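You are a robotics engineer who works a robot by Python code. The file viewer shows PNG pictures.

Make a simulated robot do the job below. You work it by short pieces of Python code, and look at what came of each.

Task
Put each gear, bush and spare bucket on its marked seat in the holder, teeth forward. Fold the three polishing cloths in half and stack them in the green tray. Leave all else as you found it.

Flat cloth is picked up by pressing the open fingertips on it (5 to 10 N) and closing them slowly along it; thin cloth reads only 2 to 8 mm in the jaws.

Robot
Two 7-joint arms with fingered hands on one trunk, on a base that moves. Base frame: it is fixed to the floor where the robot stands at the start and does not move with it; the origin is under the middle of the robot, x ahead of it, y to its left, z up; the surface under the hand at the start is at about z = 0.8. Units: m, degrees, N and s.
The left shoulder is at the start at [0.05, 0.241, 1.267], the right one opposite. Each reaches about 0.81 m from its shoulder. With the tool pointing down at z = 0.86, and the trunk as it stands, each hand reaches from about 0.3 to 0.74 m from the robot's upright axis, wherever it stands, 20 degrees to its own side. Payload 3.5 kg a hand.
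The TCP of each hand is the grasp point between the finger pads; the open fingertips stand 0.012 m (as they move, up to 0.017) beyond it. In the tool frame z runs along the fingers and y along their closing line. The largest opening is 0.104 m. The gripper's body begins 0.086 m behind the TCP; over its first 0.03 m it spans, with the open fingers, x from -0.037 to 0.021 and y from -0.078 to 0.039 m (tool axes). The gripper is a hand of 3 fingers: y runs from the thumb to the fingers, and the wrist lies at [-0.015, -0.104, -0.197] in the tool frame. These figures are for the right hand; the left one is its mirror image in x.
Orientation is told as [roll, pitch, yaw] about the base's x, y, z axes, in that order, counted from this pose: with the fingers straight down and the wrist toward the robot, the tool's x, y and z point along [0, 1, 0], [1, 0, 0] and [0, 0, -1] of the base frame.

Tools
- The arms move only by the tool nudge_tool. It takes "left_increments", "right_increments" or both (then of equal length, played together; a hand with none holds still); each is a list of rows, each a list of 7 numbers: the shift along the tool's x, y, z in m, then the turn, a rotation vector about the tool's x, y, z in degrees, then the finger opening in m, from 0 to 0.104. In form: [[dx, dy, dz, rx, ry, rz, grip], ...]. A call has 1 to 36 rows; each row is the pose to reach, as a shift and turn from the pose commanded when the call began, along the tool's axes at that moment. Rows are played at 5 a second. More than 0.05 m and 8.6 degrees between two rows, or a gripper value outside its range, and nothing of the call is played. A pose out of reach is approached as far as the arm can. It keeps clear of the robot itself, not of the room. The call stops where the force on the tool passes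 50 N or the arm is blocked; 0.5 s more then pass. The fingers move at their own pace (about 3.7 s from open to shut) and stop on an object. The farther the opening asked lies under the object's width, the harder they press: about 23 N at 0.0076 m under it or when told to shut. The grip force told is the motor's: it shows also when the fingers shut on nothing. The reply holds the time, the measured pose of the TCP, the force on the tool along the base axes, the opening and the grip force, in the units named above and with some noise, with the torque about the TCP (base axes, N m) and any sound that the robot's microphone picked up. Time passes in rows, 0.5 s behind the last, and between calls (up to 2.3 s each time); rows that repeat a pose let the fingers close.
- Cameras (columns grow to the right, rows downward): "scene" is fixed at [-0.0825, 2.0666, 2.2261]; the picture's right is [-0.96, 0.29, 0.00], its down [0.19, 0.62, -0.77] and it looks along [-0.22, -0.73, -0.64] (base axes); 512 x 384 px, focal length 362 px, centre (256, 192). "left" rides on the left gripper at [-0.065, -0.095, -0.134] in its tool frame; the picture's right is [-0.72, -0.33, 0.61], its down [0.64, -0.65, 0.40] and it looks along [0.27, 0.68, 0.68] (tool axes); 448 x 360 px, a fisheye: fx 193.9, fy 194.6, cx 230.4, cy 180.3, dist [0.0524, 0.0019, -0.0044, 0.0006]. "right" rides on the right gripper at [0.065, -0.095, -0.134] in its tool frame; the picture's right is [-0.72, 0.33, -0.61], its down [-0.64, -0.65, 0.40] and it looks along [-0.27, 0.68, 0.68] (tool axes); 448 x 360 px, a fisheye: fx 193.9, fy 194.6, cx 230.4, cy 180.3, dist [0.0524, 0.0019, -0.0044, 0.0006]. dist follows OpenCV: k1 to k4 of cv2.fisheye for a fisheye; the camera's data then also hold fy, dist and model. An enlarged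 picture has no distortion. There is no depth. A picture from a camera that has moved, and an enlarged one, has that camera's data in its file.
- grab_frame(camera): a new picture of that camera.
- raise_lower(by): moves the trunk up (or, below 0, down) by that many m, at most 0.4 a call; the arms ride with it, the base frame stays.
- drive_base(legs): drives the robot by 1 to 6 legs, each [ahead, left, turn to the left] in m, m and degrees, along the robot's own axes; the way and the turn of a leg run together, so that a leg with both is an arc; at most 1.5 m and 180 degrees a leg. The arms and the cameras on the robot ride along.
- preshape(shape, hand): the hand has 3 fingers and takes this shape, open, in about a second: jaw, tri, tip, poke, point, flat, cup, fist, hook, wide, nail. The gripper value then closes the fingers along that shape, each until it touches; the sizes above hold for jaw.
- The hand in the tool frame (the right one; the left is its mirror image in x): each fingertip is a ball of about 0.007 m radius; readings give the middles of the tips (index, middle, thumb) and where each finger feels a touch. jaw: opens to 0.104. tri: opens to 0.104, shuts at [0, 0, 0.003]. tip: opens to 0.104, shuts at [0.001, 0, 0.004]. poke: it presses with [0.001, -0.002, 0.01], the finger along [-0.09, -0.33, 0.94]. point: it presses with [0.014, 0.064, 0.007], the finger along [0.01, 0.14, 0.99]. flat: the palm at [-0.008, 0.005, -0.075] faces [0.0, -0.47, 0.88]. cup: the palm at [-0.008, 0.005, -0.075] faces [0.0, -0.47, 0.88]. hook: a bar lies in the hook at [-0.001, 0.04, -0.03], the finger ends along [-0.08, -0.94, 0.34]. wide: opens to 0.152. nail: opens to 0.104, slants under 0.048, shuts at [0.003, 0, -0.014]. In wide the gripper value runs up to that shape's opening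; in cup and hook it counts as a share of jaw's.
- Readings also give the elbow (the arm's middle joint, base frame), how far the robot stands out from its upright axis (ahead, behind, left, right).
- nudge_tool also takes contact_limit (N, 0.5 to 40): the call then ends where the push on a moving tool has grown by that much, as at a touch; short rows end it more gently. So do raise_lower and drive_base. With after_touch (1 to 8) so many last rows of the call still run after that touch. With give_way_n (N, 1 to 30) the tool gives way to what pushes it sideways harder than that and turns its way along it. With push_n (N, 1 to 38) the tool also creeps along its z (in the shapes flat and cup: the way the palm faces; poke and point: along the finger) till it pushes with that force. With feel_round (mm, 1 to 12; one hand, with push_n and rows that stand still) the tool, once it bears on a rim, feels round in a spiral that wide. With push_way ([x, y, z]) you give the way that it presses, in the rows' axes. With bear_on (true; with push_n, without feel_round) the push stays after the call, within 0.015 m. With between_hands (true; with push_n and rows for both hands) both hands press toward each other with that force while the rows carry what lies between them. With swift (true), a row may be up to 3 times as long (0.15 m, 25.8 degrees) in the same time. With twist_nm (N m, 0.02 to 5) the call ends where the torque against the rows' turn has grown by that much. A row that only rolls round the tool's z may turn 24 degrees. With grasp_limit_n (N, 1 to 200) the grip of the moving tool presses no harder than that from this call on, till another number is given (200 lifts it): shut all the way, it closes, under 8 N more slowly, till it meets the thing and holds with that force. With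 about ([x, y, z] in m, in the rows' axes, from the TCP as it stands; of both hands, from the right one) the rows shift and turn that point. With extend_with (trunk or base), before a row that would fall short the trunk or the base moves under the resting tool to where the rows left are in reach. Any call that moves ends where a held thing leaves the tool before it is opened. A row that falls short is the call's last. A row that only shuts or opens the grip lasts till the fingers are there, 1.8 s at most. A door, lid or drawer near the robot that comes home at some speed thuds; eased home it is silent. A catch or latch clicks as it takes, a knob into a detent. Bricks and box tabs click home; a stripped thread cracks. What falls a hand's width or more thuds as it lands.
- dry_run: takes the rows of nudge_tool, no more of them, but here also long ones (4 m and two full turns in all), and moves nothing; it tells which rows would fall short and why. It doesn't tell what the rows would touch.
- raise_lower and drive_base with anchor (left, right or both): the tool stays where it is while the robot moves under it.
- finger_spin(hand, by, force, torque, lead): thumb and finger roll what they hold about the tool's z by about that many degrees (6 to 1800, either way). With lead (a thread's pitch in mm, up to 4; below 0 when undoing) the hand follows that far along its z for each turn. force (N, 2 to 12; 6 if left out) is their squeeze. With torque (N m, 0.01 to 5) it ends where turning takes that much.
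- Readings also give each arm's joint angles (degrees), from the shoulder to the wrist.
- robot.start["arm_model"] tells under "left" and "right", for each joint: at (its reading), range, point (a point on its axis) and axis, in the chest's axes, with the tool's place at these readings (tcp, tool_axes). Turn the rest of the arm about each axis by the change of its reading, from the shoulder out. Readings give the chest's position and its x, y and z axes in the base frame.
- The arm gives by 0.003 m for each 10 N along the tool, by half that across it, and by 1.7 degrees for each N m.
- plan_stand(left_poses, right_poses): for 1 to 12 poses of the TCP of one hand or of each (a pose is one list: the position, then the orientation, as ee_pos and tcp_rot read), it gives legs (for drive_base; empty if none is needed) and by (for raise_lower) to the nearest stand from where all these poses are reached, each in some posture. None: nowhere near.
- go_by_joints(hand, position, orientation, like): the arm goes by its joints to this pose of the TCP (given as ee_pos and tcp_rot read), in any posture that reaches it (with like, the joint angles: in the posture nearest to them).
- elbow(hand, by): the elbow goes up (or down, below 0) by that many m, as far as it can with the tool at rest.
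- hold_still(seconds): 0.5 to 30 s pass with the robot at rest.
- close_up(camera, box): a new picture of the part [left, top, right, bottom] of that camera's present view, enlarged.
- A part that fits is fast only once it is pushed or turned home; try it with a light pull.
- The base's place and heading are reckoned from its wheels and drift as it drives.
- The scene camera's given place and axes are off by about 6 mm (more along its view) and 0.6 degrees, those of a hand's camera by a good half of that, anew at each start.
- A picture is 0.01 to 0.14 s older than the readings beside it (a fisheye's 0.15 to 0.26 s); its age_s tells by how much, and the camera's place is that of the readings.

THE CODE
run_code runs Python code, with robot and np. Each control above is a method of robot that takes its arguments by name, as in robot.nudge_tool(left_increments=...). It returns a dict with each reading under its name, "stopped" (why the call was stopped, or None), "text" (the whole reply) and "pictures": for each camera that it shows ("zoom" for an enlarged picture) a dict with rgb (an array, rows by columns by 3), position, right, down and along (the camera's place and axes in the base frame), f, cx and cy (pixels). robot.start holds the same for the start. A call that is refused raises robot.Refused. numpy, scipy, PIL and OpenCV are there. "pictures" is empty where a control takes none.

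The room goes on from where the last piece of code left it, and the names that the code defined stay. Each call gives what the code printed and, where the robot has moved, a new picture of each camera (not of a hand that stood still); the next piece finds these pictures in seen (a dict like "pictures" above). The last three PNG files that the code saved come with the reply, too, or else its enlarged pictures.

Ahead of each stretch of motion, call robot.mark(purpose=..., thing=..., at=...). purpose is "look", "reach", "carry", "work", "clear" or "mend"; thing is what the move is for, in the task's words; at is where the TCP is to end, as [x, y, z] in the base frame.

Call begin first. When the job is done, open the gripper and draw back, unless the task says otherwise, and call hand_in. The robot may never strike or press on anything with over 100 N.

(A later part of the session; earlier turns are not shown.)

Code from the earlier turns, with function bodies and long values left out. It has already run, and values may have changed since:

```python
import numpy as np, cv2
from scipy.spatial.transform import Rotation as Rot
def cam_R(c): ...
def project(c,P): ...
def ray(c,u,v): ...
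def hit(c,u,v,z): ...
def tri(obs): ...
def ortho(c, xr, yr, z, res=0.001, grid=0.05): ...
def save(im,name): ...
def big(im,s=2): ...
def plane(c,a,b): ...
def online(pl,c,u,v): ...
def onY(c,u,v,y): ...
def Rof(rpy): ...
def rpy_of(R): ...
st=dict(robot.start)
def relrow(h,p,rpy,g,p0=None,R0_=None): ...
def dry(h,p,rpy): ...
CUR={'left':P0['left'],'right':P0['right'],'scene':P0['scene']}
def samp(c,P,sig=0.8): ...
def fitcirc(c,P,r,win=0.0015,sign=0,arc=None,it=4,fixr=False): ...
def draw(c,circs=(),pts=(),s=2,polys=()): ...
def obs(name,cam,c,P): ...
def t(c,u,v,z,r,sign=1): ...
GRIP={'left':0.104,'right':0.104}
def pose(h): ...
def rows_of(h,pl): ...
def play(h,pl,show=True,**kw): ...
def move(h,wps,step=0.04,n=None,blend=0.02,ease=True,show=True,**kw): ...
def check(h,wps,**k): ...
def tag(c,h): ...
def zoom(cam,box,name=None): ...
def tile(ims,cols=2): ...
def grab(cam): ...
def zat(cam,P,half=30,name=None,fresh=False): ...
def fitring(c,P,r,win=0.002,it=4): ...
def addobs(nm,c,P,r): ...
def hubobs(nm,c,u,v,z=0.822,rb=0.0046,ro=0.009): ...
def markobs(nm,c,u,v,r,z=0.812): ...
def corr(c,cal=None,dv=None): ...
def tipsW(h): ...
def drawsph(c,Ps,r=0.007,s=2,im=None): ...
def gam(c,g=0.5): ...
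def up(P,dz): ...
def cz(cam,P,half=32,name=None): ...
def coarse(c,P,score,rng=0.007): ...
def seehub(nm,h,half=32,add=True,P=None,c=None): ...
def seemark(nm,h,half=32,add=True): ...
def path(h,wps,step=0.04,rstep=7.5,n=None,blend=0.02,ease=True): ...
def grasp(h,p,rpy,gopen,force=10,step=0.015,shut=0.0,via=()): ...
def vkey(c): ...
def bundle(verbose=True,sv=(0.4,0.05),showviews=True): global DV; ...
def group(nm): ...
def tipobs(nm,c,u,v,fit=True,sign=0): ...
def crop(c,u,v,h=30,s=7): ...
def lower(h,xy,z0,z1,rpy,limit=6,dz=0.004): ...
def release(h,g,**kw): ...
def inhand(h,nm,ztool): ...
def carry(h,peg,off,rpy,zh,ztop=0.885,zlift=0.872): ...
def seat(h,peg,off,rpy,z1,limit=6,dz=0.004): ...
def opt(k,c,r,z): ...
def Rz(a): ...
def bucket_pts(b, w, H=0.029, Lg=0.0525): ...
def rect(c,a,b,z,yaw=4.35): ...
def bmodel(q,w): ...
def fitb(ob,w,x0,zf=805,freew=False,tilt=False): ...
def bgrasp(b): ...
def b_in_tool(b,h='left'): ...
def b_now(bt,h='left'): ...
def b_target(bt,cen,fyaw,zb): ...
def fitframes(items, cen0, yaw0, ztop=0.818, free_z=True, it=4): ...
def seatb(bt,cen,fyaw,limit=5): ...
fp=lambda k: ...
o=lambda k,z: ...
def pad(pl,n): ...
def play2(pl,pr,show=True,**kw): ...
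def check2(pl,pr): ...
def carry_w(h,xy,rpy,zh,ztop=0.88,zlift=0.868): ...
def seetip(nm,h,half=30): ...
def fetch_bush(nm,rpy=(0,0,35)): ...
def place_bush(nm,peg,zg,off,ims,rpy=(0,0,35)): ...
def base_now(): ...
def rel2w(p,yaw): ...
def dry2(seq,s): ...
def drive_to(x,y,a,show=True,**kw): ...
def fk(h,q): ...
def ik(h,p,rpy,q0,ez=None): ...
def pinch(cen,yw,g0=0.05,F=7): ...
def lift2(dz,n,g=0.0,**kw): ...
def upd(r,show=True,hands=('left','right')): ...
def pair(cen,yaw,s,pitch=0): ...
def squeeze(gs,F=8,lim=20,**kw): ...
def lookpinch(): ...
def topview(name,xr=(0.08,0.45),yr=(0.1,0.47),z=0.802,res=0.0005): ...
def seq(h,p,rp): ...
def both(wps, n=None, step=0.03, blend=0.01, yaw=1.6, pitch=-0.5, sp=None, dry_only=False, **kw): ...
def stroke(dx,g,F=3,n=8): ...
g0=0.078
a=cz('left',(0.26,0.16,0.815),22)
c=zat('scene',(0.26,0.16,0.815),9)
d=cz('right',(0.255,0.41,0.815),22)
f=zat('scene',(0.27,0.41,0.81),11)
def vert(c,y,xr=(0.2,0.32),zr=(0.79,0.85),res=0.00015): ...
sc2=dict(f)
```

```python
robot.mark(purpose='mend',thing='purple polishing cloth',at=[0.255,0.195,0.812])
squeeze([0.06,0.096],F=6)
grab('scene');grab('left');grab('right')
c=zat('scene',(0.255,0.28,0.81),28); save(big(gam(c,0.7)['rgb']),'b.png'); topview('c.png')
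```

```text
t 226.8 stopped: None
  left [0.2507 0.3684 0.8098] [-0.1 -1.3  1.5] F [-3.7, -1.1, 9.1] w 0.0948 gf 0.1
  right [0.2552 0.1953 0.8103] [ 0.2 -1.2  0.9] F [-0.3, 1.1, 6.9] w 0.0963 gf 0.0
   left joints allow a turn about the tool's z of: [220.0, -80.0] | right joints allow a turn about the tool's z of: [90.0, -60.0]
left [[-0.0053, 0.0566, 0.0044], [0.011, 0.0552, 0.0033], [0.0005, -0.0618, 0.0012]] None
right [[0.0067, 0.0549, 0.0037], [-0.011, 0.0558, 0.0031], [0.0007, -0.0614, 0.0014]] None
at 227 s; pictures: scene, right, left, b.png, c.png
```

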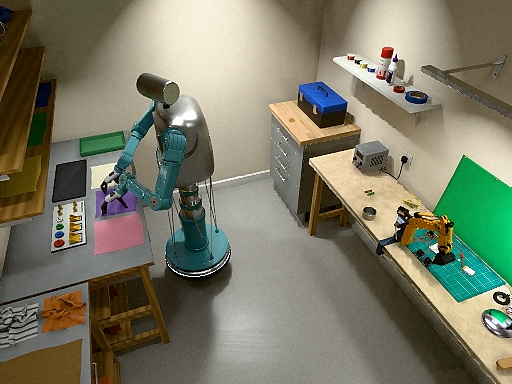

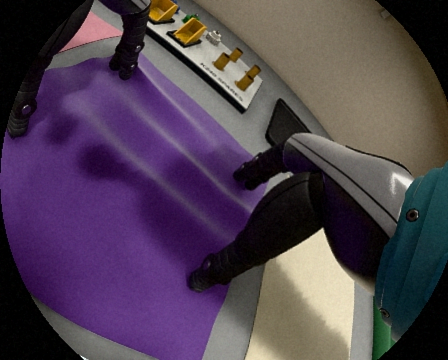

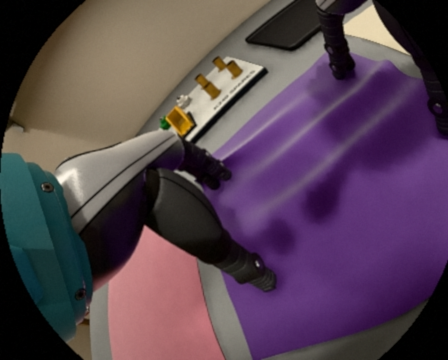

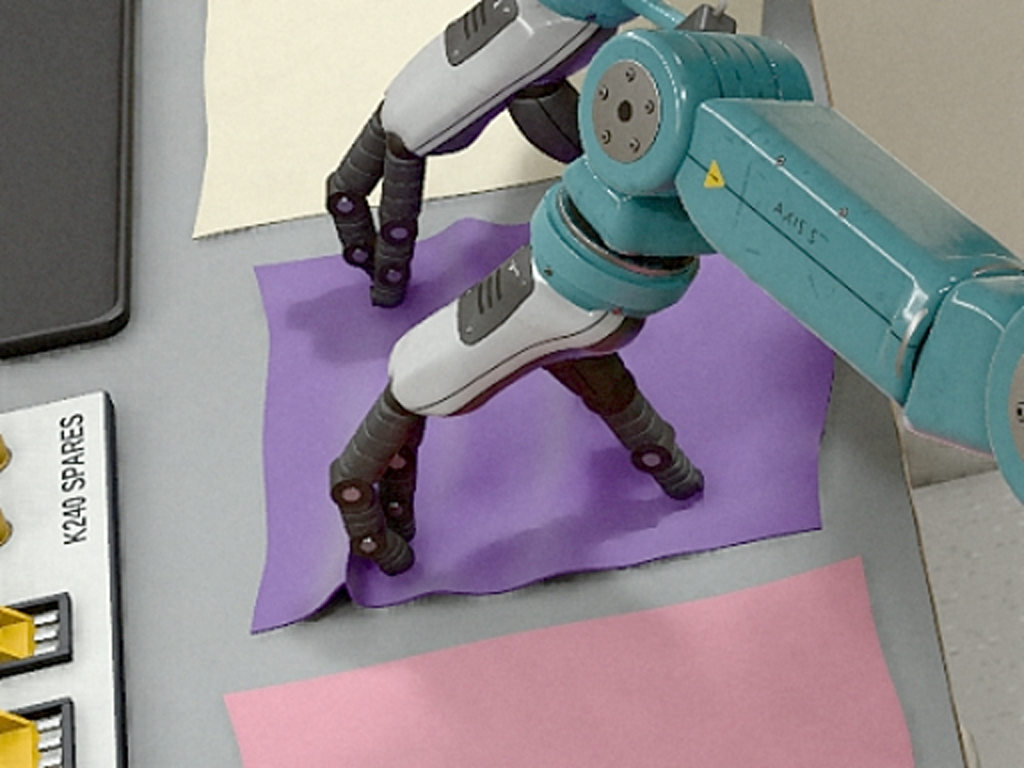

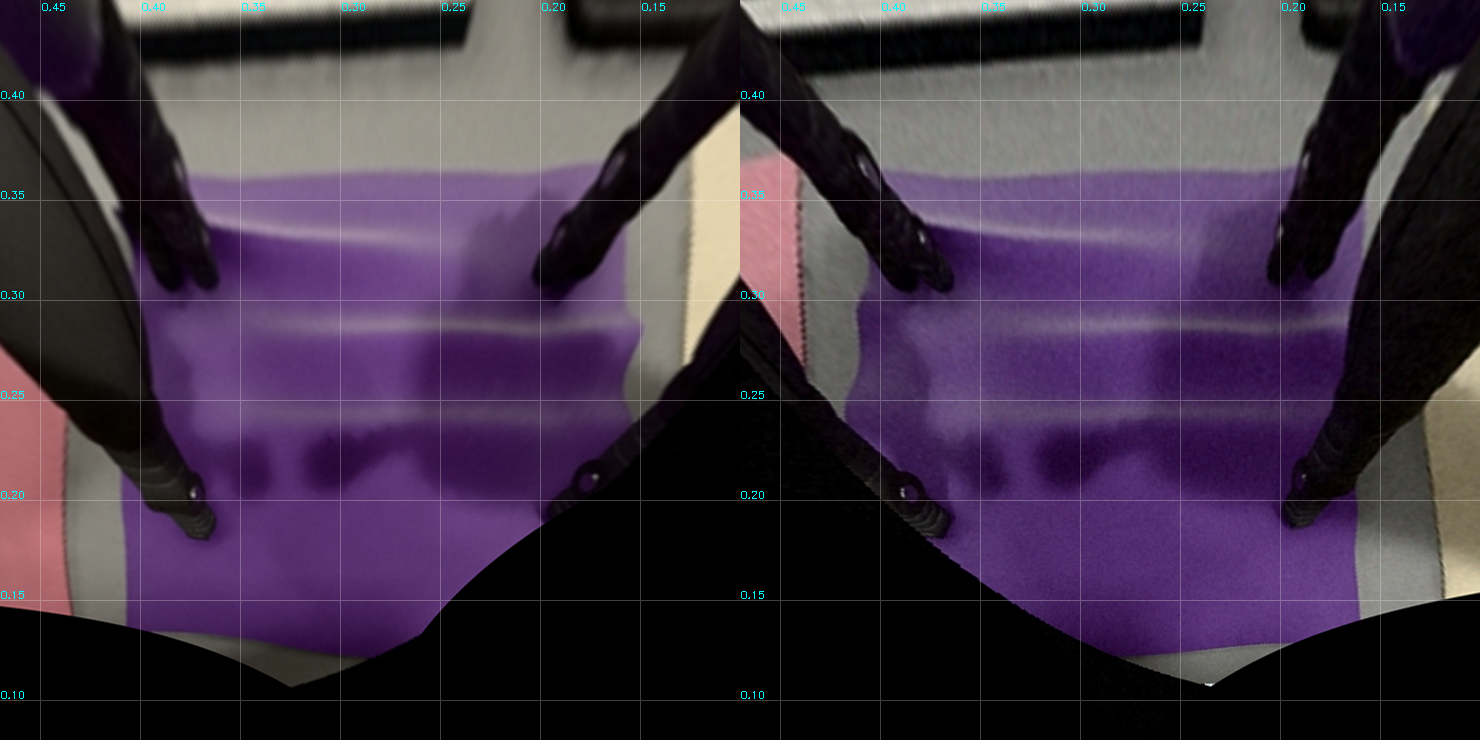

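```python
g0=0.04
robot.mark(purpose='mend',thing='purple polishing cloth',at=[0.2415,0.195,0.812])
both([((0.252,0.282,0.83),0.096,1.2,-0.8)],n=3,show=False)
both([((0.247,0.282,0.832),g0,0,-0.6),((0.2435,0.282,0.828),g0,-1.2,-0.5),((0.2435,0.282,0.814),g0,-1.2,-0.5)],n=12)
squeeze([g0]*4+[0.0]*3,F=8,lim=7)
lookpinch(); topview('c.png')
```

```text
t 230.9 stopped: None
  left [0.2452 0.3699 0.8143] [ 0.  -0.6 -1.1] F [0.5, 0.3, 0.8] w 0.042 gf 0.1
  right [0.2414 0.1947 0.8137] [ 0.1 -0.5 -1. ] F [0.2, 0.5, 0.5] w 0.0399 gf 0.0
   left joints allow a turn about the tool's z of: [220.0, -80.0] | right joints allow a turn about the tool's z of: [70.0, -70.0]
t 234.7 stopped: None
  left [0.2477 0.3686 0.811 ] [-0.2 -1.3 -1. ] F [2.5, 0.0, 8.2] w 0.014 gf 7.4
  right [0.2408 0.196  0.812 ] [ 0.3 -0.2 -0.9] F [-3.0, 0.6, 9.8] w 0.0014 gf 7.3
   left joints allow a turn about the tool's z of: [220.0, -80.0] | right joints allow a turn about the tool's z of: [70.0, -70.0]
left [[-0.0063, 0.011, 0.0029], [0.0112, 0.0133, 0.0034], [-0.0012, -0.0082, 0.0012]] None
right [[0.0056, -0.0034, 0.0014], [-0.0111, -0.002, 0.0026], [-0.0008, -0.0205, 0.0037]] None
at 235 s; pictures: scene, right, left, a.png, b.png, c.png
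```

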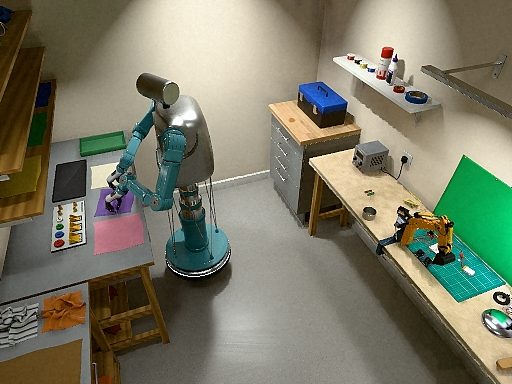

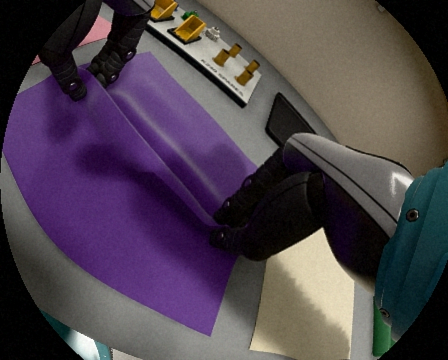

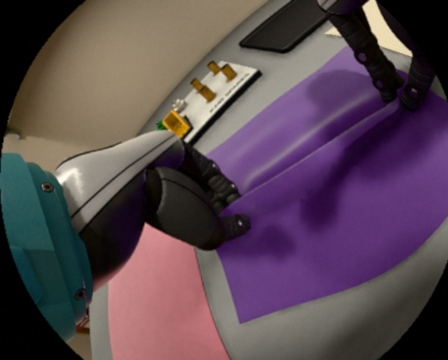

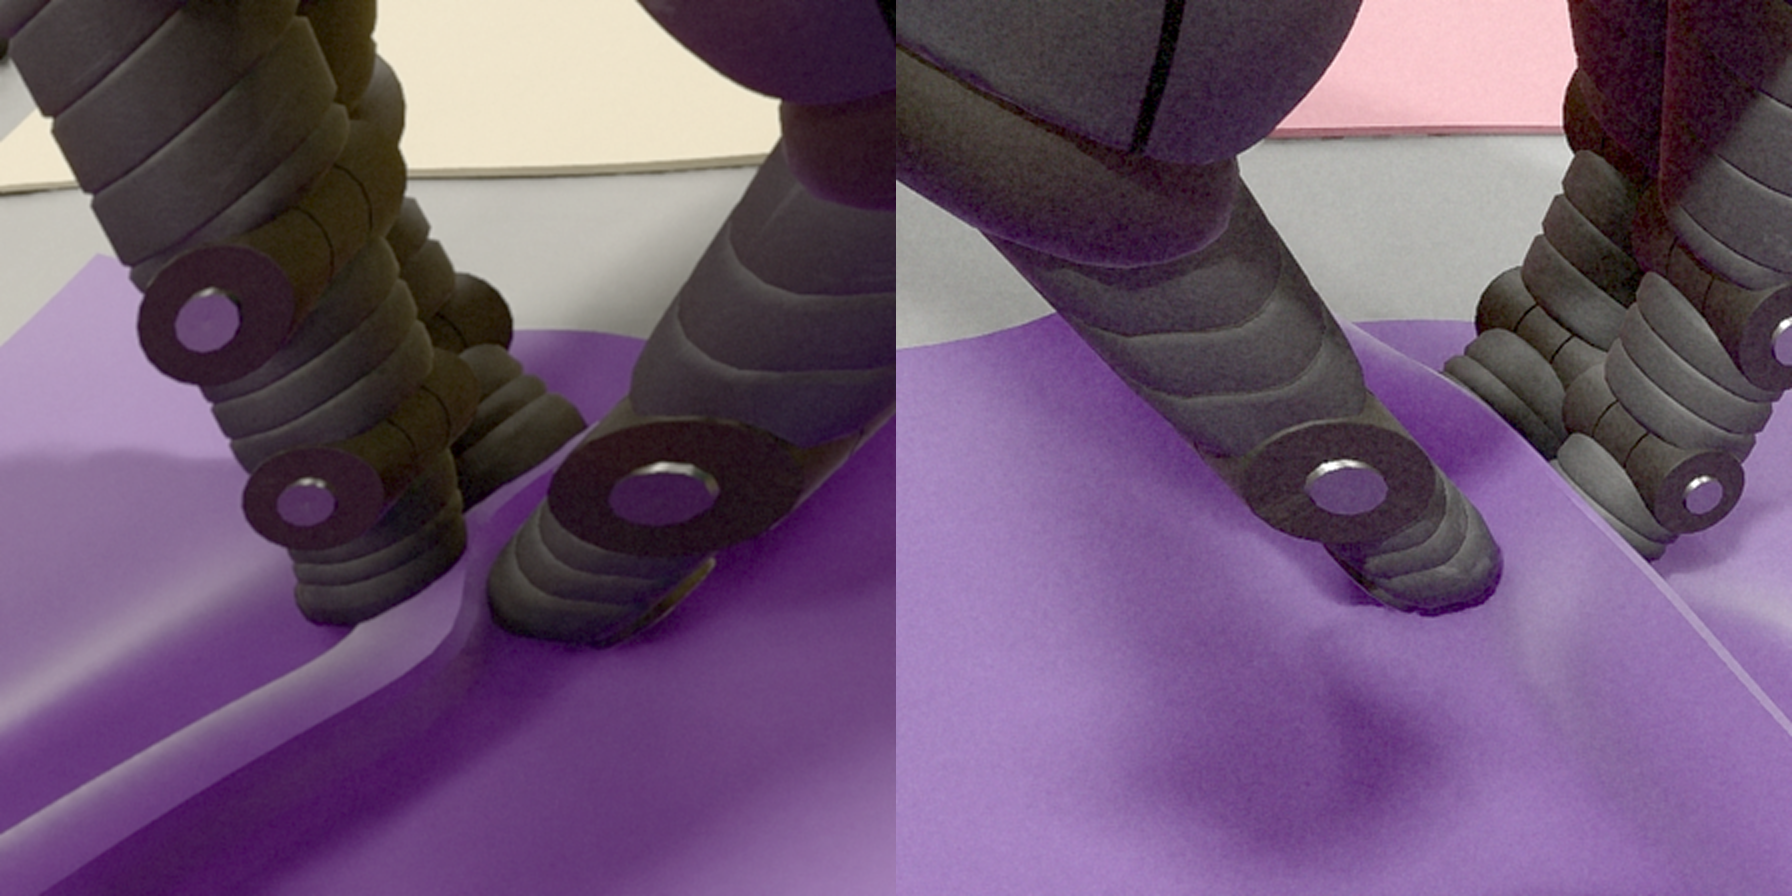

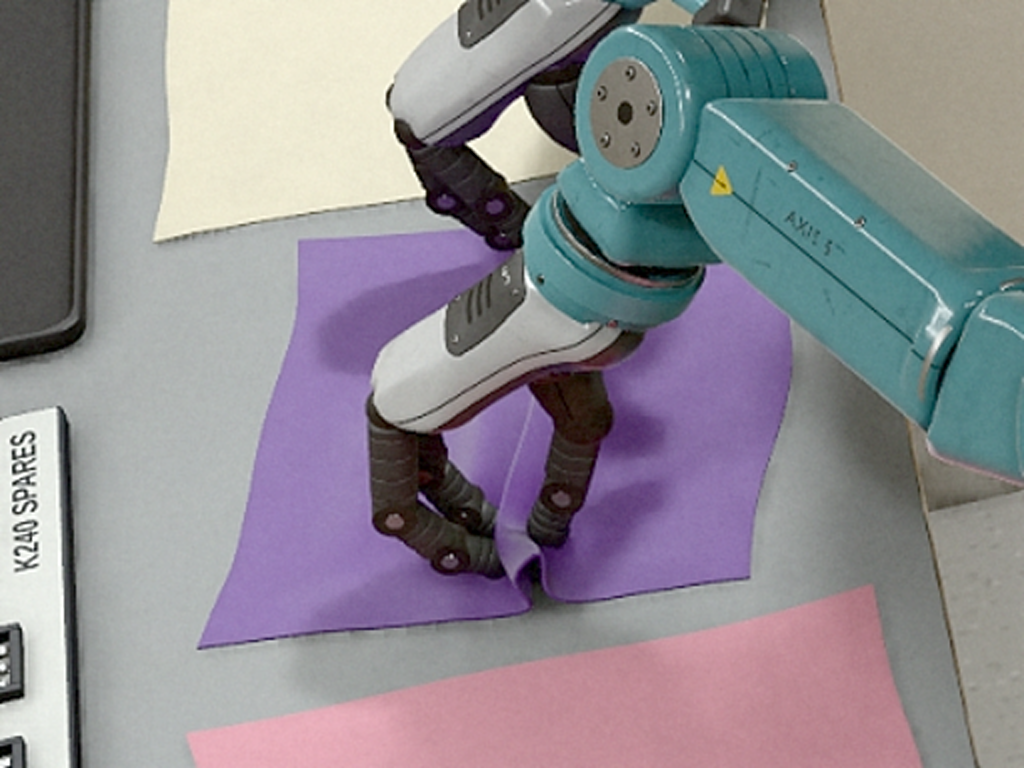

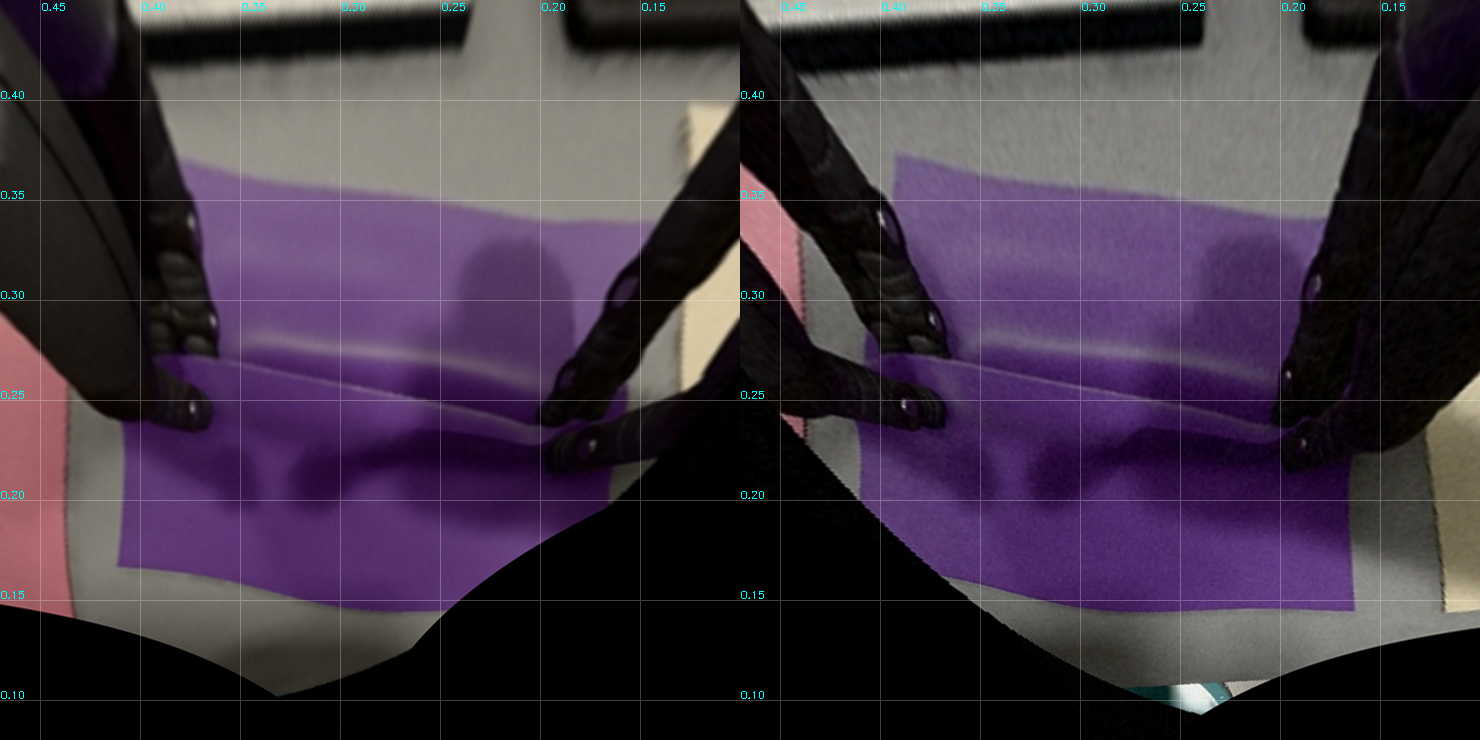

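```python
robot.mark(purpose='work',thing='purple polishing cloth',at=[0.241,0.195,0.85])
lift2(0.036,6,grasp_limit_n=10)
for h in ('left','right'): print(h,st[h+'_fingertips'],st.get(h+'_touch'))
lookpinch()
```

```text
t 236.5 stopped: None
  left [0.2456 0.3698 0.8417] [ 0.1 -0.6 -1.1] F [-0.8, 0.5, -0.5] w 0.008 gf 10.1
  right [0.2414 0.1949 0.8437] [ 0.1 -0.5 -1. ] F [0.6, 0.1, -0.5] w 0.0003 gf 10.1
   left joints allow a turn about the tool's z of: [230.0, -70.0] | right joints allow a turn about the tool's z of: [50.0, -230.0]
left [[-0.0056, 0.0096, 0.0024], [0.0112, 0.0086, 0.0028], [-0.0014, -0.0055, 0.0008]] None
right [[0.0053, -0.003, 0.0019], [-0.0104, -0.0031, 0.0028], [0.0001, -0.0169, 0.0023]] None
at 236 s; pictures: scene, right, left, a.png, b.png
```

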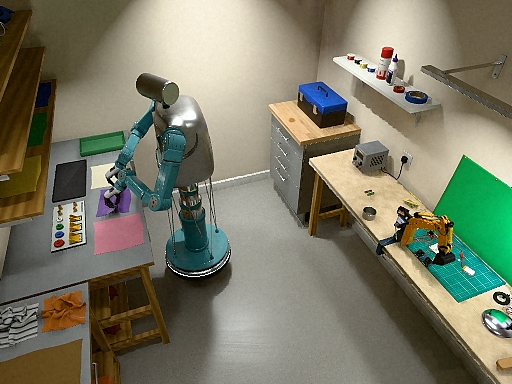

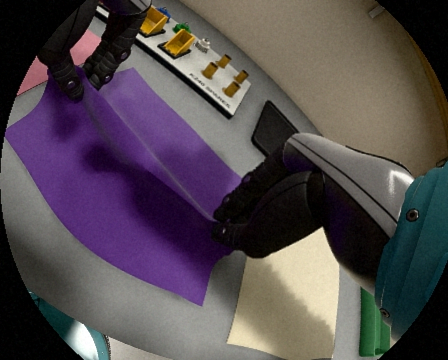

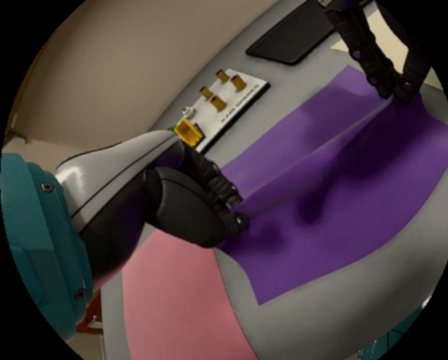

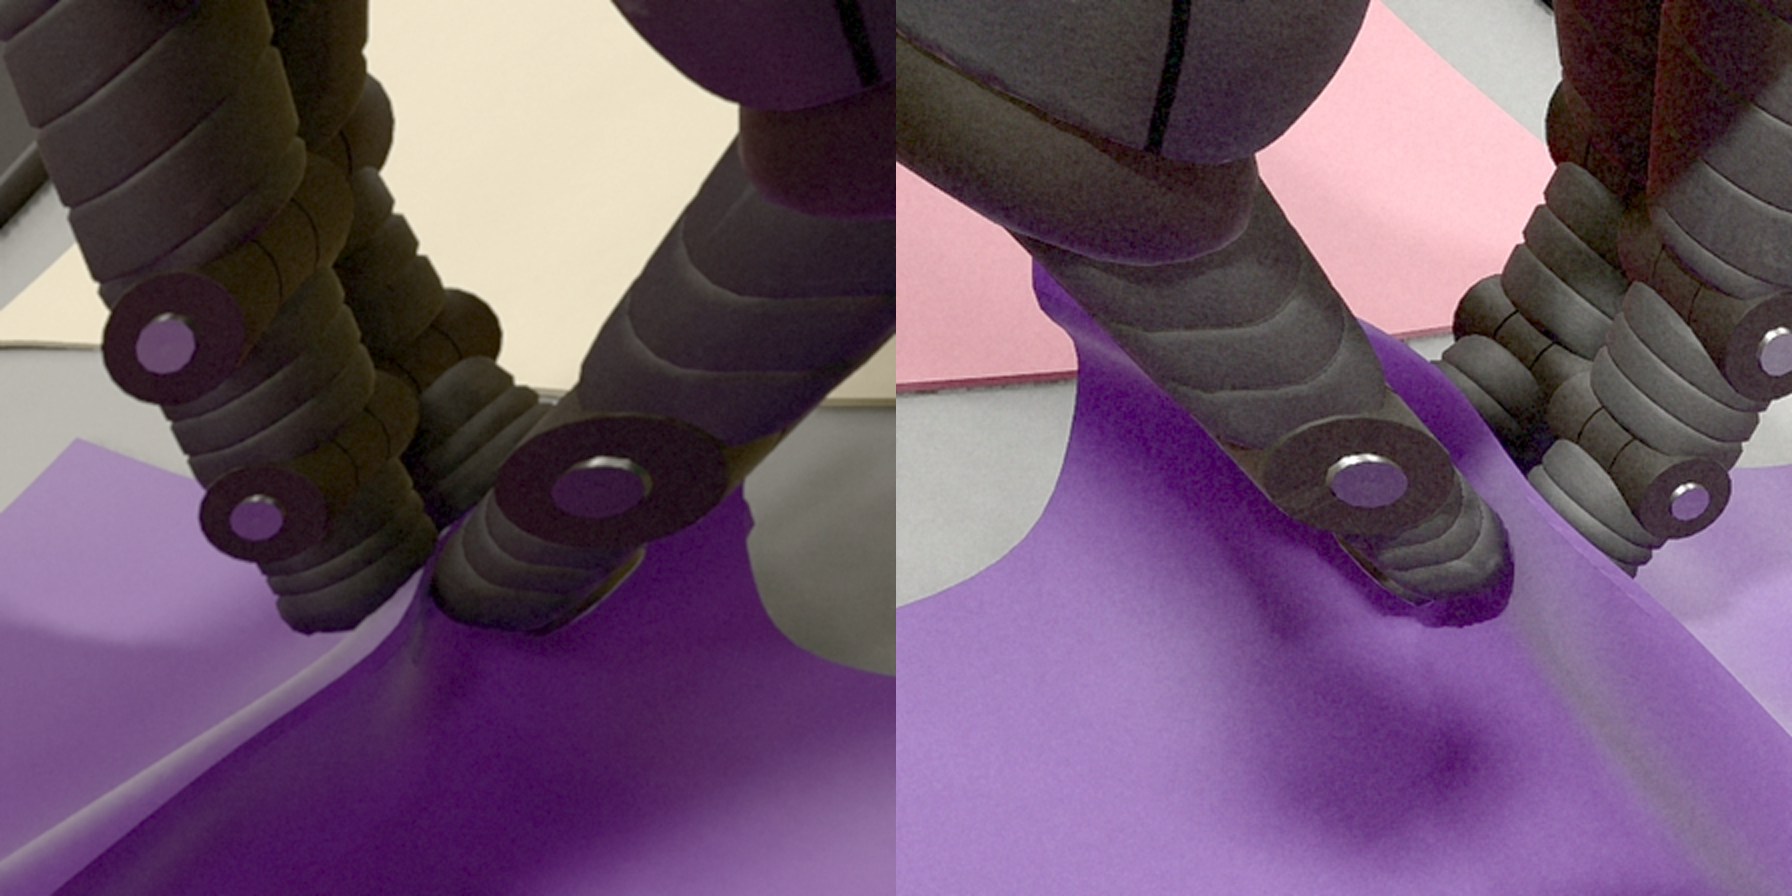

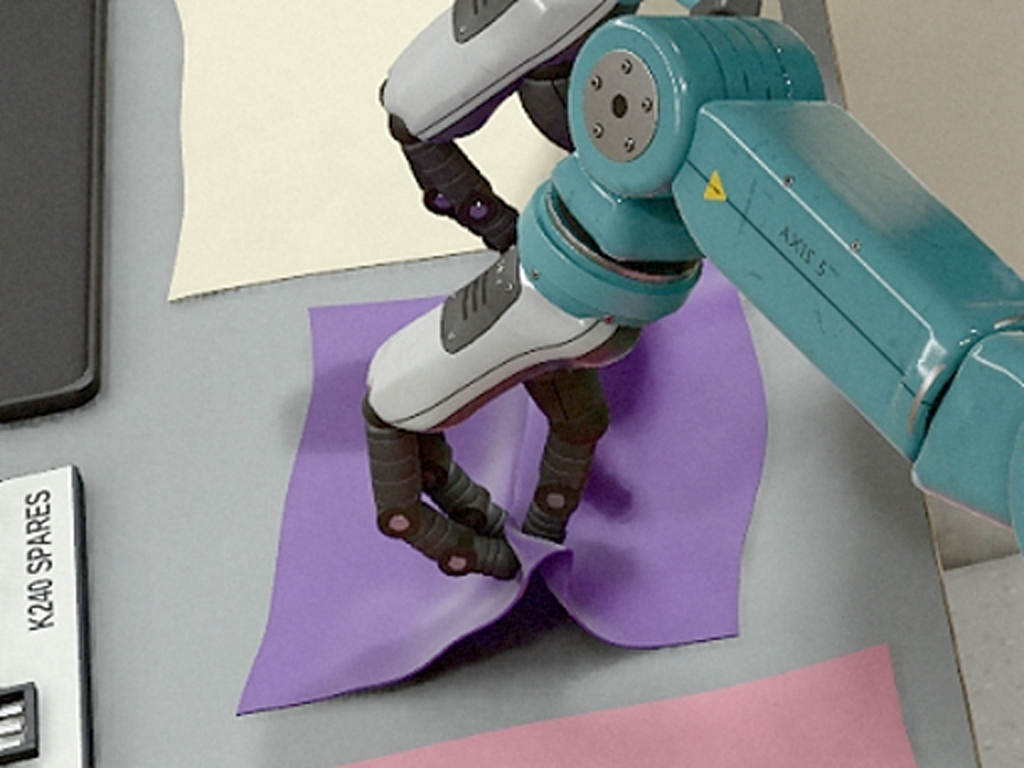

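```python
def pinchpt(h):
    p,R=pose(h); t=np.array(st[h+'_fingertips']); q=((t[0]+t[1])/2+t[2])/2; return p+R@np.array([q[0],q[1],0])
def frame2():
    a,b=pinchpt('left'),pinchpt('right'); d=a-b; return (a+b)/2,np.degrees(np.arctan2(d[1],d[0]))-90
def rigid2(keys,n,ease=True,blend=0.015,tilt0=0):
    # keys: (centre, yaw, tilt, grip); both hands move as one body; tilt is about the pinch line
    c0,y0=frame2(); K=np.array([np.r_[c0,y0,tilt0]]+[np.r_[k[0],k[1],k[2]] for k in keys]); G=[GRIP['left']]+[k[3] for k in keys]
    d=np.maximum(np.maximum(np.linalg.norm(np.diff(K[:,:3],axis=0),axis=1),np.abs(np.diff(K[:,3:],axis=0)).max(1)*0.003),1e-5); s=np.r_[0,np.cumsum(d)]; L=s[-1]
    w=np.ones(n)
    if ease and n>=5: w[:2]=[0.4,0.8]; w[-3:]=[0.7,0.35,0.08]
    ss=np.cumsum(w)/w.sum()*L; out={'left':[],'right':[]}
    for x in ss:
        b=max(min(blend,x,L-x),0); xs=np.linspace(x-b,x+b,9); k=np.array([np.interp(xs,s,K[:,i]).mean() for i in range(5)])
        Rm=Rz(k[3])@Rot.from_euler('y',k[4]-tilt0,degrees=True).as_matrix()@Rz(-y0); g=G[max(min(np.searchsorted(s,x-1e-9),len(G)-1),1)]
        for h in out:
            p,R=pose(h); out[h].append((k[:3]+Rm@(p-c0),Rm@R,g))
    return out['left'],out['right']
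TRAY=np.array([0.325,-0.381]); TYAW=5.5
c0,y0=frame2(); print(c0,y0)
b,a0=base_now(); crel=b+Rz(a0)@np.array([0.435,0.008,0.98])
pl,pr=rigid2([(np.r_[c0[:2],0.94],y0,0,0.0),(crel,a0-44.5,0,0.0)],16,blend=0.02)
ck=check2(pl,pr); print(ck)
if ck[0].startswith('every'):
    robot.mark(purpose='work',thing='purple polishing cloth',at=[float(x) for x in pr[-1][0]])
    play2(pl,pr); print(st['left_elbow'],st['right_elbow'],st['stands out'],st['left_joint angles'],st['right_joint angles'])
    grab('scene'); c=zat('scene',(0.25,0.28,0.92),32); save(big(gam(c,0.7)['rgb']),'b.png')
```

```text
[0.23940927 0.28215729 0.84266544] -5.178808286059066
['every row is in reach']
t 240.0 stopped: None
  left [0.3141 0.3489 0.9792] [  0.1  -0.5 -40.4] F [0.2, -0.9, 0.5] w 0.008 gf 10.2
  right [0.2007 0.217  0.9809] [  0.1  -0.7 -40.4] F [0.7, -0.4, -0.4] w 0.0003 gf 9.9
   left joints allow a turn about the tool's z of: [130.0, -50.0] | right joints allow a turn about the tool's z of: [30.0, -110.0]
[0.076, 0.635, 1.085] [0.164, 0.003, 1.219] [0.55, 0.24, 0.43, 0.34] [49.7, 27.2, -48.8, 105.4, 44.0, -76.2, 14.7] [86.2, 11.3, -100.9, 116.9, 55.7, -114.3, 144.4]
at 240 s; pictures: scene, right, left, b.png
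```

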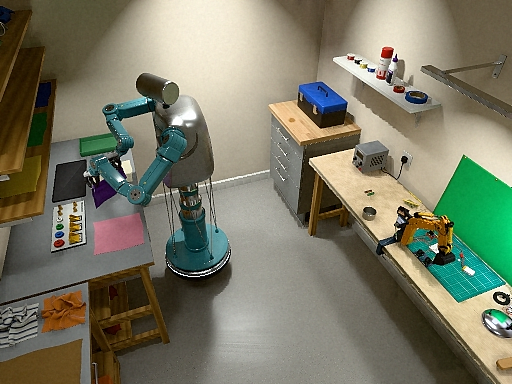

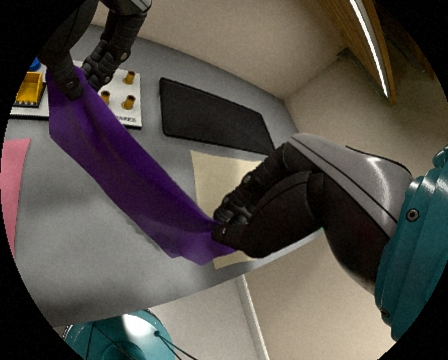

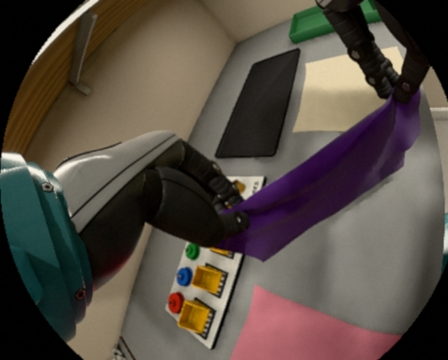

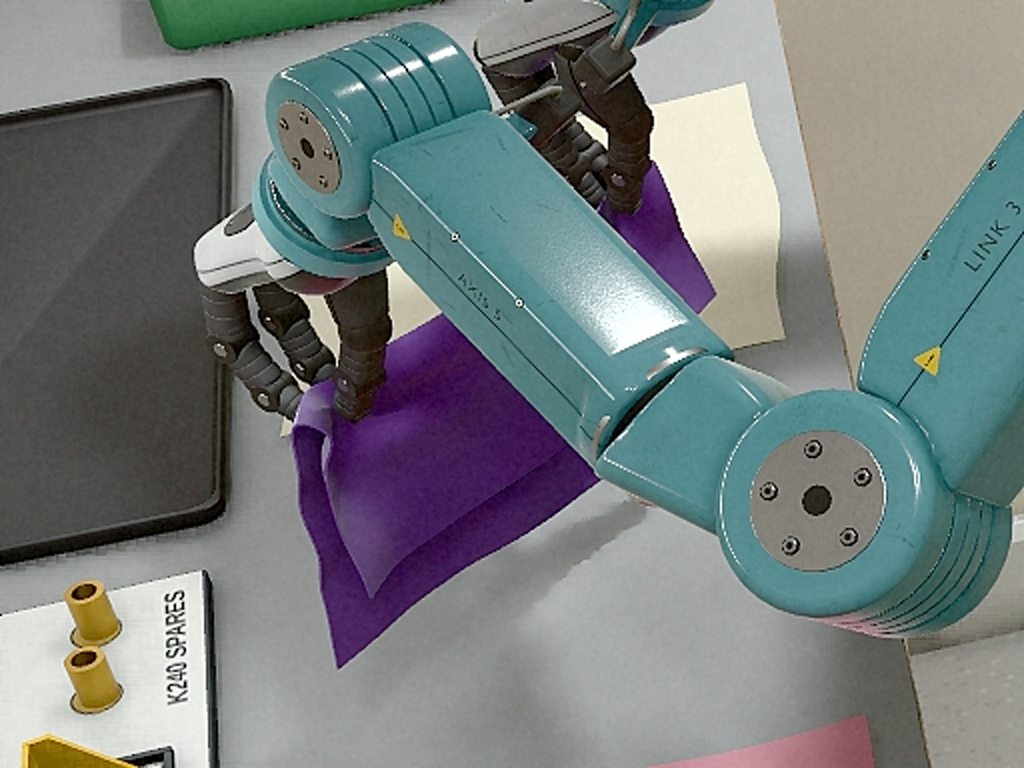

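```python
c0,y0=frame2(); n=Rz(y0)@np.array([1,0,0]); cs=dict(c); cs['position']=c['position']+np.array([0.004,0.007,0])
for uv in [(372,598),(338,668),(298,425),(715,297)]: print(uv,online((n,n@c0),cs,uv[0]/2,uv[1]/2).round(3))
grab('right'); z=corr(zoom('right',[215,270,305,360],'r_wall')); 
save(big(z['rgb']),'a.png')
save(ortho(z,(-0.3,0.3),(-0.75,-0.35),0.0,0.001,0.05),'b.png')
```

```text
(372, 598) [0.329 0.362 0.87 ]
(338, 668) [0.349 0.382 0.849]
(298, 425) [0.332 0.365 0.978]
(715, 297) [0.166 0.195 0.888]
at 241 s; pictures: a.png, b.png
```

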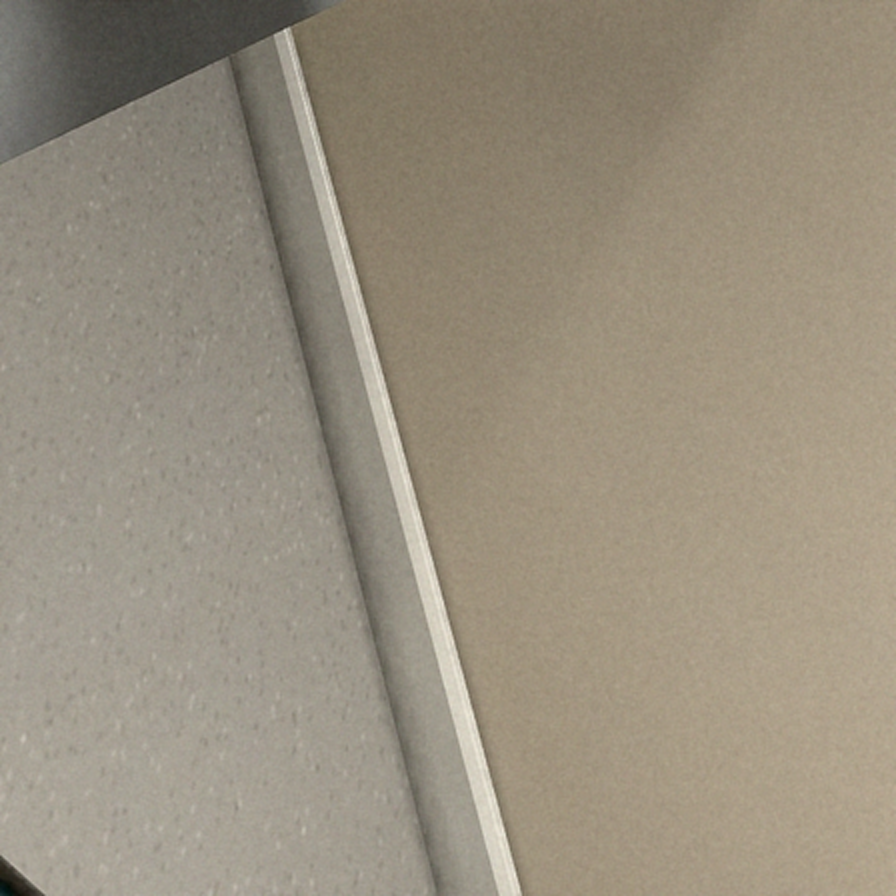

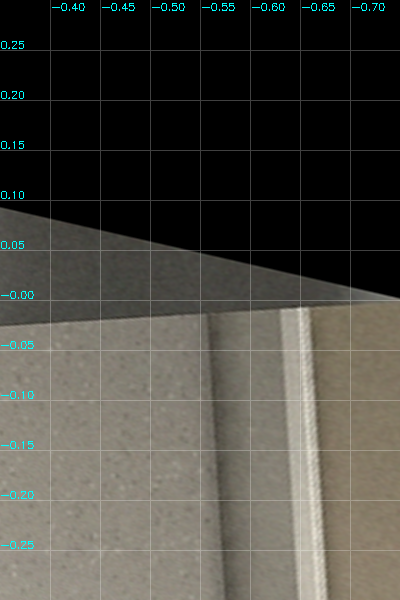

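```python
def leg_to(x,y,a):
    b,a0=base_now(); d=Rz(a0).T@(np.array([x,y,0])-b); th=a-a0; t=np.radians(th)
    k=1 if abs(t)<1e-6 else (t/2)/np.sin(t/2)
    v=Rz(-th/2)@d*k; return [float(v[0]),float(v[1]),float(th)]
STAND=(-0.02,-0.025,-46)
lg=leg_to(*STAND); b,a0=base_now(); print(lg,b,a0)
robot.mark(purpose='carry',thing='purple polishing cloth',at=[0.232,-0.32,0.98])
upd(robot.drive_base(legs=[[x/2 for x in lg]])); b1,a1=base_now(); print('moved',(b1-b).round(3),a1)
exp_arc=Rz(a0+lg[2]/4)@np.array([lg[0]/2,lg[1]/2,0]); print('arc would be',exp_arc.round(3))
if np.linalg.norm(exp_arc-(b1-b))<0.015:
    upd(robot.drive_base(legs=[leg_to(*STAND)])); print(base_now(),st['left_elbow'],st['right_elbow'])
```

```text
[0.2723422123112117, -0.21992642871330045, -46.3] [-0.1811  0.2751  0.    ] 0.3
t 242.9 stopped: None
  left [0.4087 0.0074 0.9792] [  0.1  -0.5 -64.3] F [-0.3, 0.3, 0.2] w 0.008 gf 9.6
  right [ 0.2513 -0.0675  0.9807] [  0.   -0.7 -64.3] F [-0.1, -0.1, 0.3] w 0.0003 gf 9.7
moved [ 0.107 -0.137  0.   ] -23.6
arc would be [ 0.112 -0.134  0.   ]
t 244.9 stopped: None
  left [ 0.3729 -0.3372  0.979 ] [  0.1  -0.4 -87.3] F [-0.3, 0.3, 0.5] w 0.008 gf 10.0
  right [ 0.1987 -0.3445  0.9806] [  0.   -0.6 -87.4] F [-0.1, -0.7, 0.5] w 0.0003 gf 10.5
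(array([-0.0208, -0.0241,  0.    ]), -47.1) [0.419, 0.032, 1.085] [0.018, -0.463, 1.218]
at 245 s; pictures: scene, right, left
```

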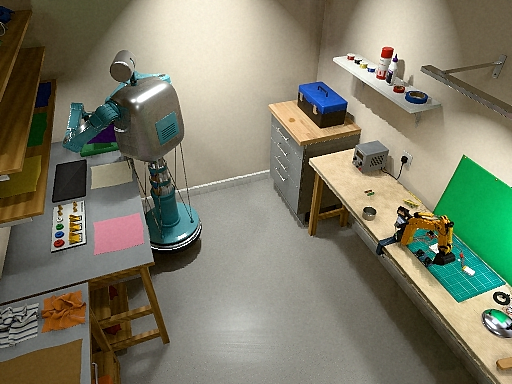

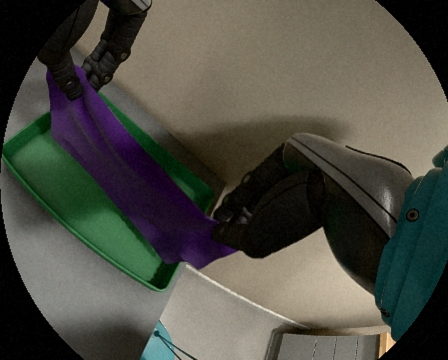

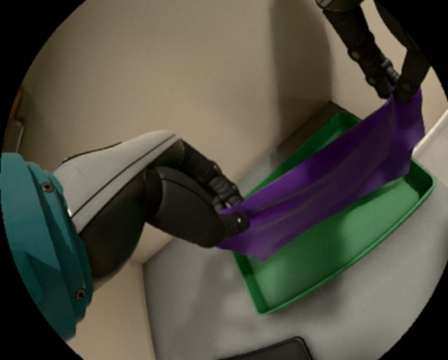

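```python
print(frame2(), base_now())
```

```text
(array([ 0.2853539 , -0.33677818,  0.97975467]), np.float64(-91.41818622790713)) (array([-0.0208, -0.0241,  0.    ]), -47.1)
at 245 s; pictures: none, as the robot has not moved
```

```python
grab('scene');grab('left');grab('right')
save(np.hstack([ortho(corr(CUR['left']),(0.1,0.55),(-0.56,-0.2),0.836,0.0008,0.05),ortho(corr(CUR['right']),(0.1,0.55),(-0.56,-0.2),0.836,0.0008,0.05)]),'a.png')
save(tile([big(gam(CUR['left'],0.7)['rgb']),big(gam(CUR['right'],0.7)['rgb'])]),'b.png')
c=zat('scene',np.array([0.32,-0.38,0.88]),45); save(big(gam(c,0.7)['rgb']),'c.png')
print(st['text'] if 'text' in st else st)
```

```text
t: 244.9
left_ee_pos: [0.3729, -0.3372, 0.979]
left_tcp_rot: [0.1, -0.4, -87.3]
left_contact_force: [-0.3, 0.3, 0.5]
left_wrist_torque: [0.02, -0.04, 0.03]
left_grip_width: 0.008
left_grasp_force: 10.0
left_shape: jaw
left_fingertips: [[-0.0056, 0.0096, 0.0024], [0.0112, 0.0086, 0.0028], [-0.0014, -0.0055, 0.0008]]
left_joint angles: [49.7, 27.3, -48.8, 105.5, 43.9, -76.2, 14.8]
left_elbow: [0.419, 0.032, 1.085]
right_ee_pos: [0.1987, -0.3445, 0.9806]
right_tcp_rot: [0.0, -0.6, -87.4]
right_contact_force: [-0.1, -0.7, 0.5]
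right_wrist_torque: [0.15, -0.02, 0.0]
right_grip_width: 0.0003
right_grasp_force: 10.5
right_shape: jaw
right_fingertips: [[0.0053, -0.003, 0.0019], [-0.0104, -0.0031, 0.0028], [0.0001, -0.0169, 0.0023]]
right_joint angles: [86.2, 11.4, -100.9, 116.9, 55.7, -114.3, 144.3]
right_elbow: [0.018, -0.463, 1.218]
trunk travel left (down, up): [-0.364, 0.39]
robot x, y, heading: [-0.0208, -0.0241, -47.1]
stands out: [0.55, 0.24, 0.43, 0.34]
chest position: [-0.0001, -0.0463, 1.2699]
chest axes: [[0.6809, -0.7277, -0.0824], [0.7302, 0.6832, 0.0003], [0.056, -0.0604, 0.9966]]
at 247 s; pictures: a.png, b.png, c.png
```

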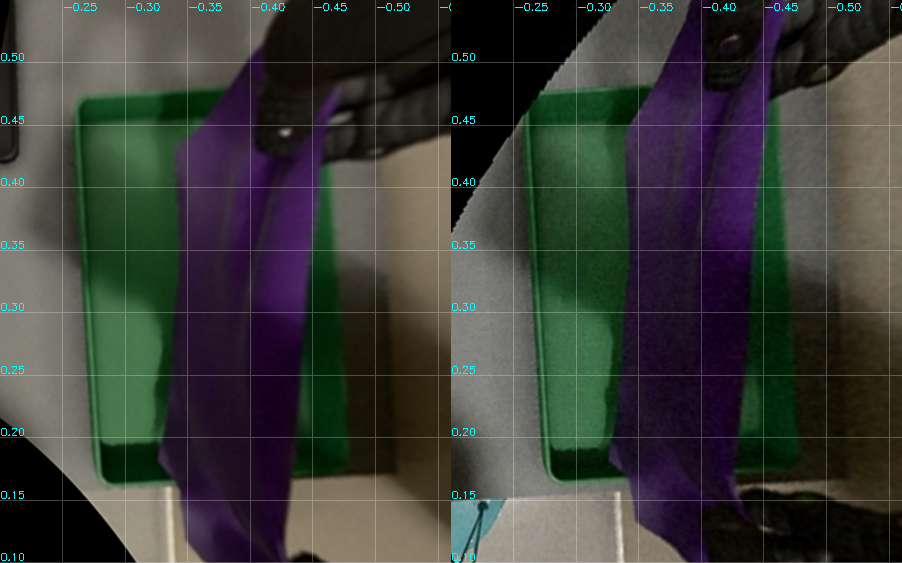

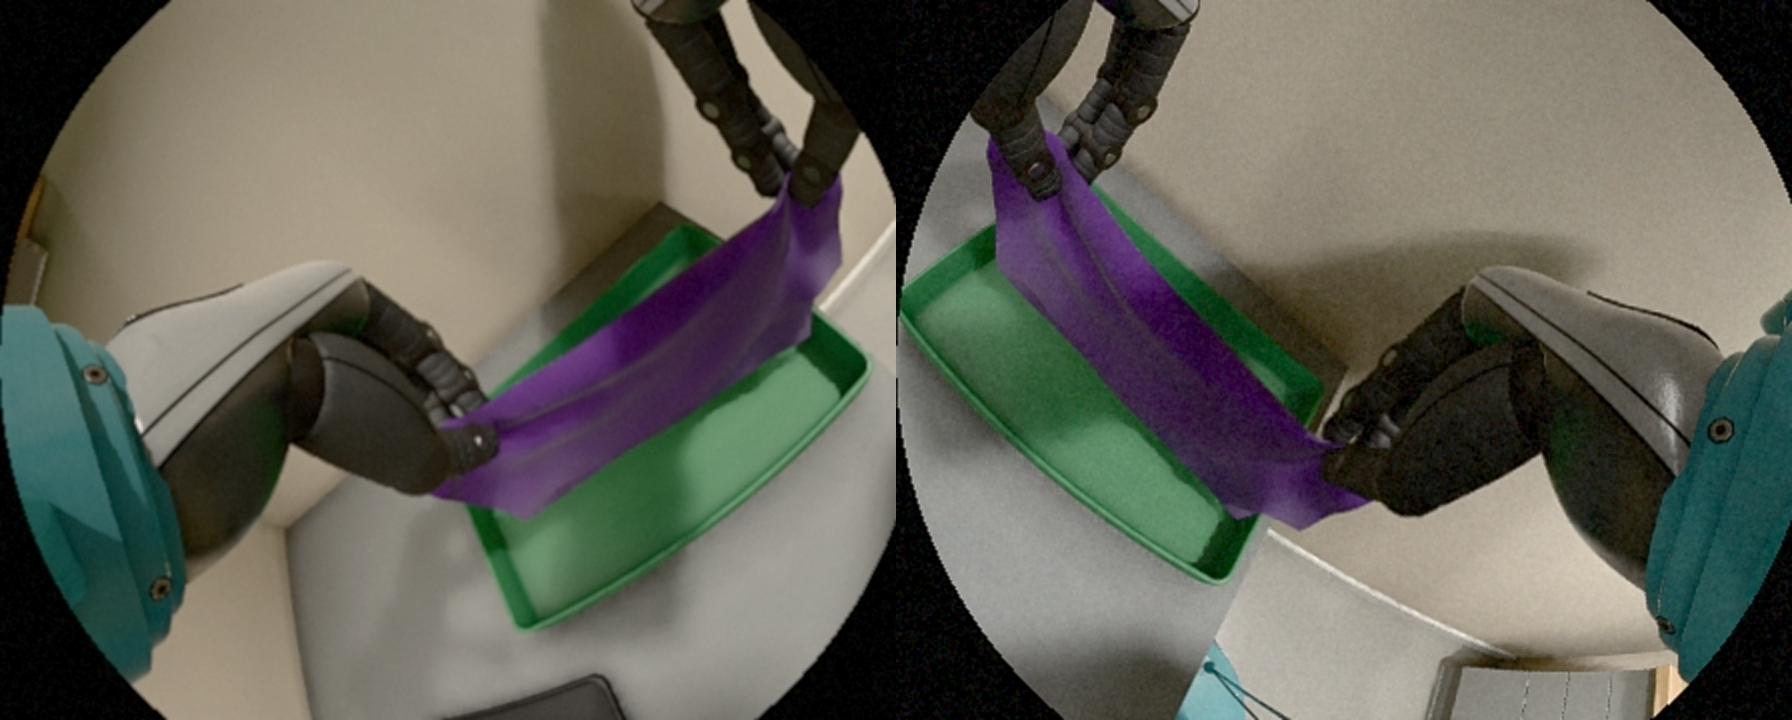

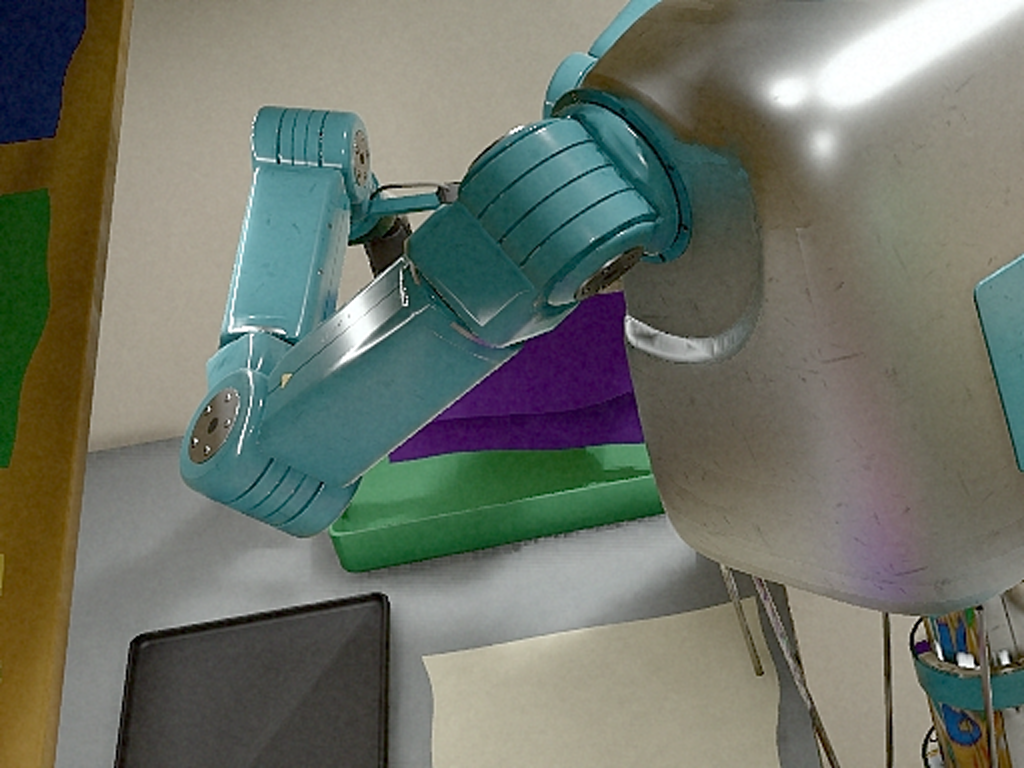

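```python
L=zat('left',np.array([0.30,-0.36,0.836]),100) if False else None
a=ortho(corr(CUR['left']),(0.13,0.52),(-0.54,-0.23),0.836,0.0005,0.02); b=ortho(corr(CUR['right']),(0.13,0.52),(-0.54,-0.23),0.836,0.0005,0.02)
save(np.hstack([gam({'rgb':a},0.7)['rgb'],gam({'rgb':b},0.7)['rgb']]),'a.png')
a=ortho(corr(CUR['left']),(0.1,0.75),(-0.62,-0.15),0.80,0.001,0.05); b=ortho(corr(CUR['right']),(0.1,0.75),(-0.62,-0.15),0.80,0.001,0.05)
save(np.hstack([gam({'rgb':a},0.7)['rgb'],gam({'rgb':b},0.7)['rgb']]),'b.png')
```

```text
at 247 s; pictures: a.png, b.png
```

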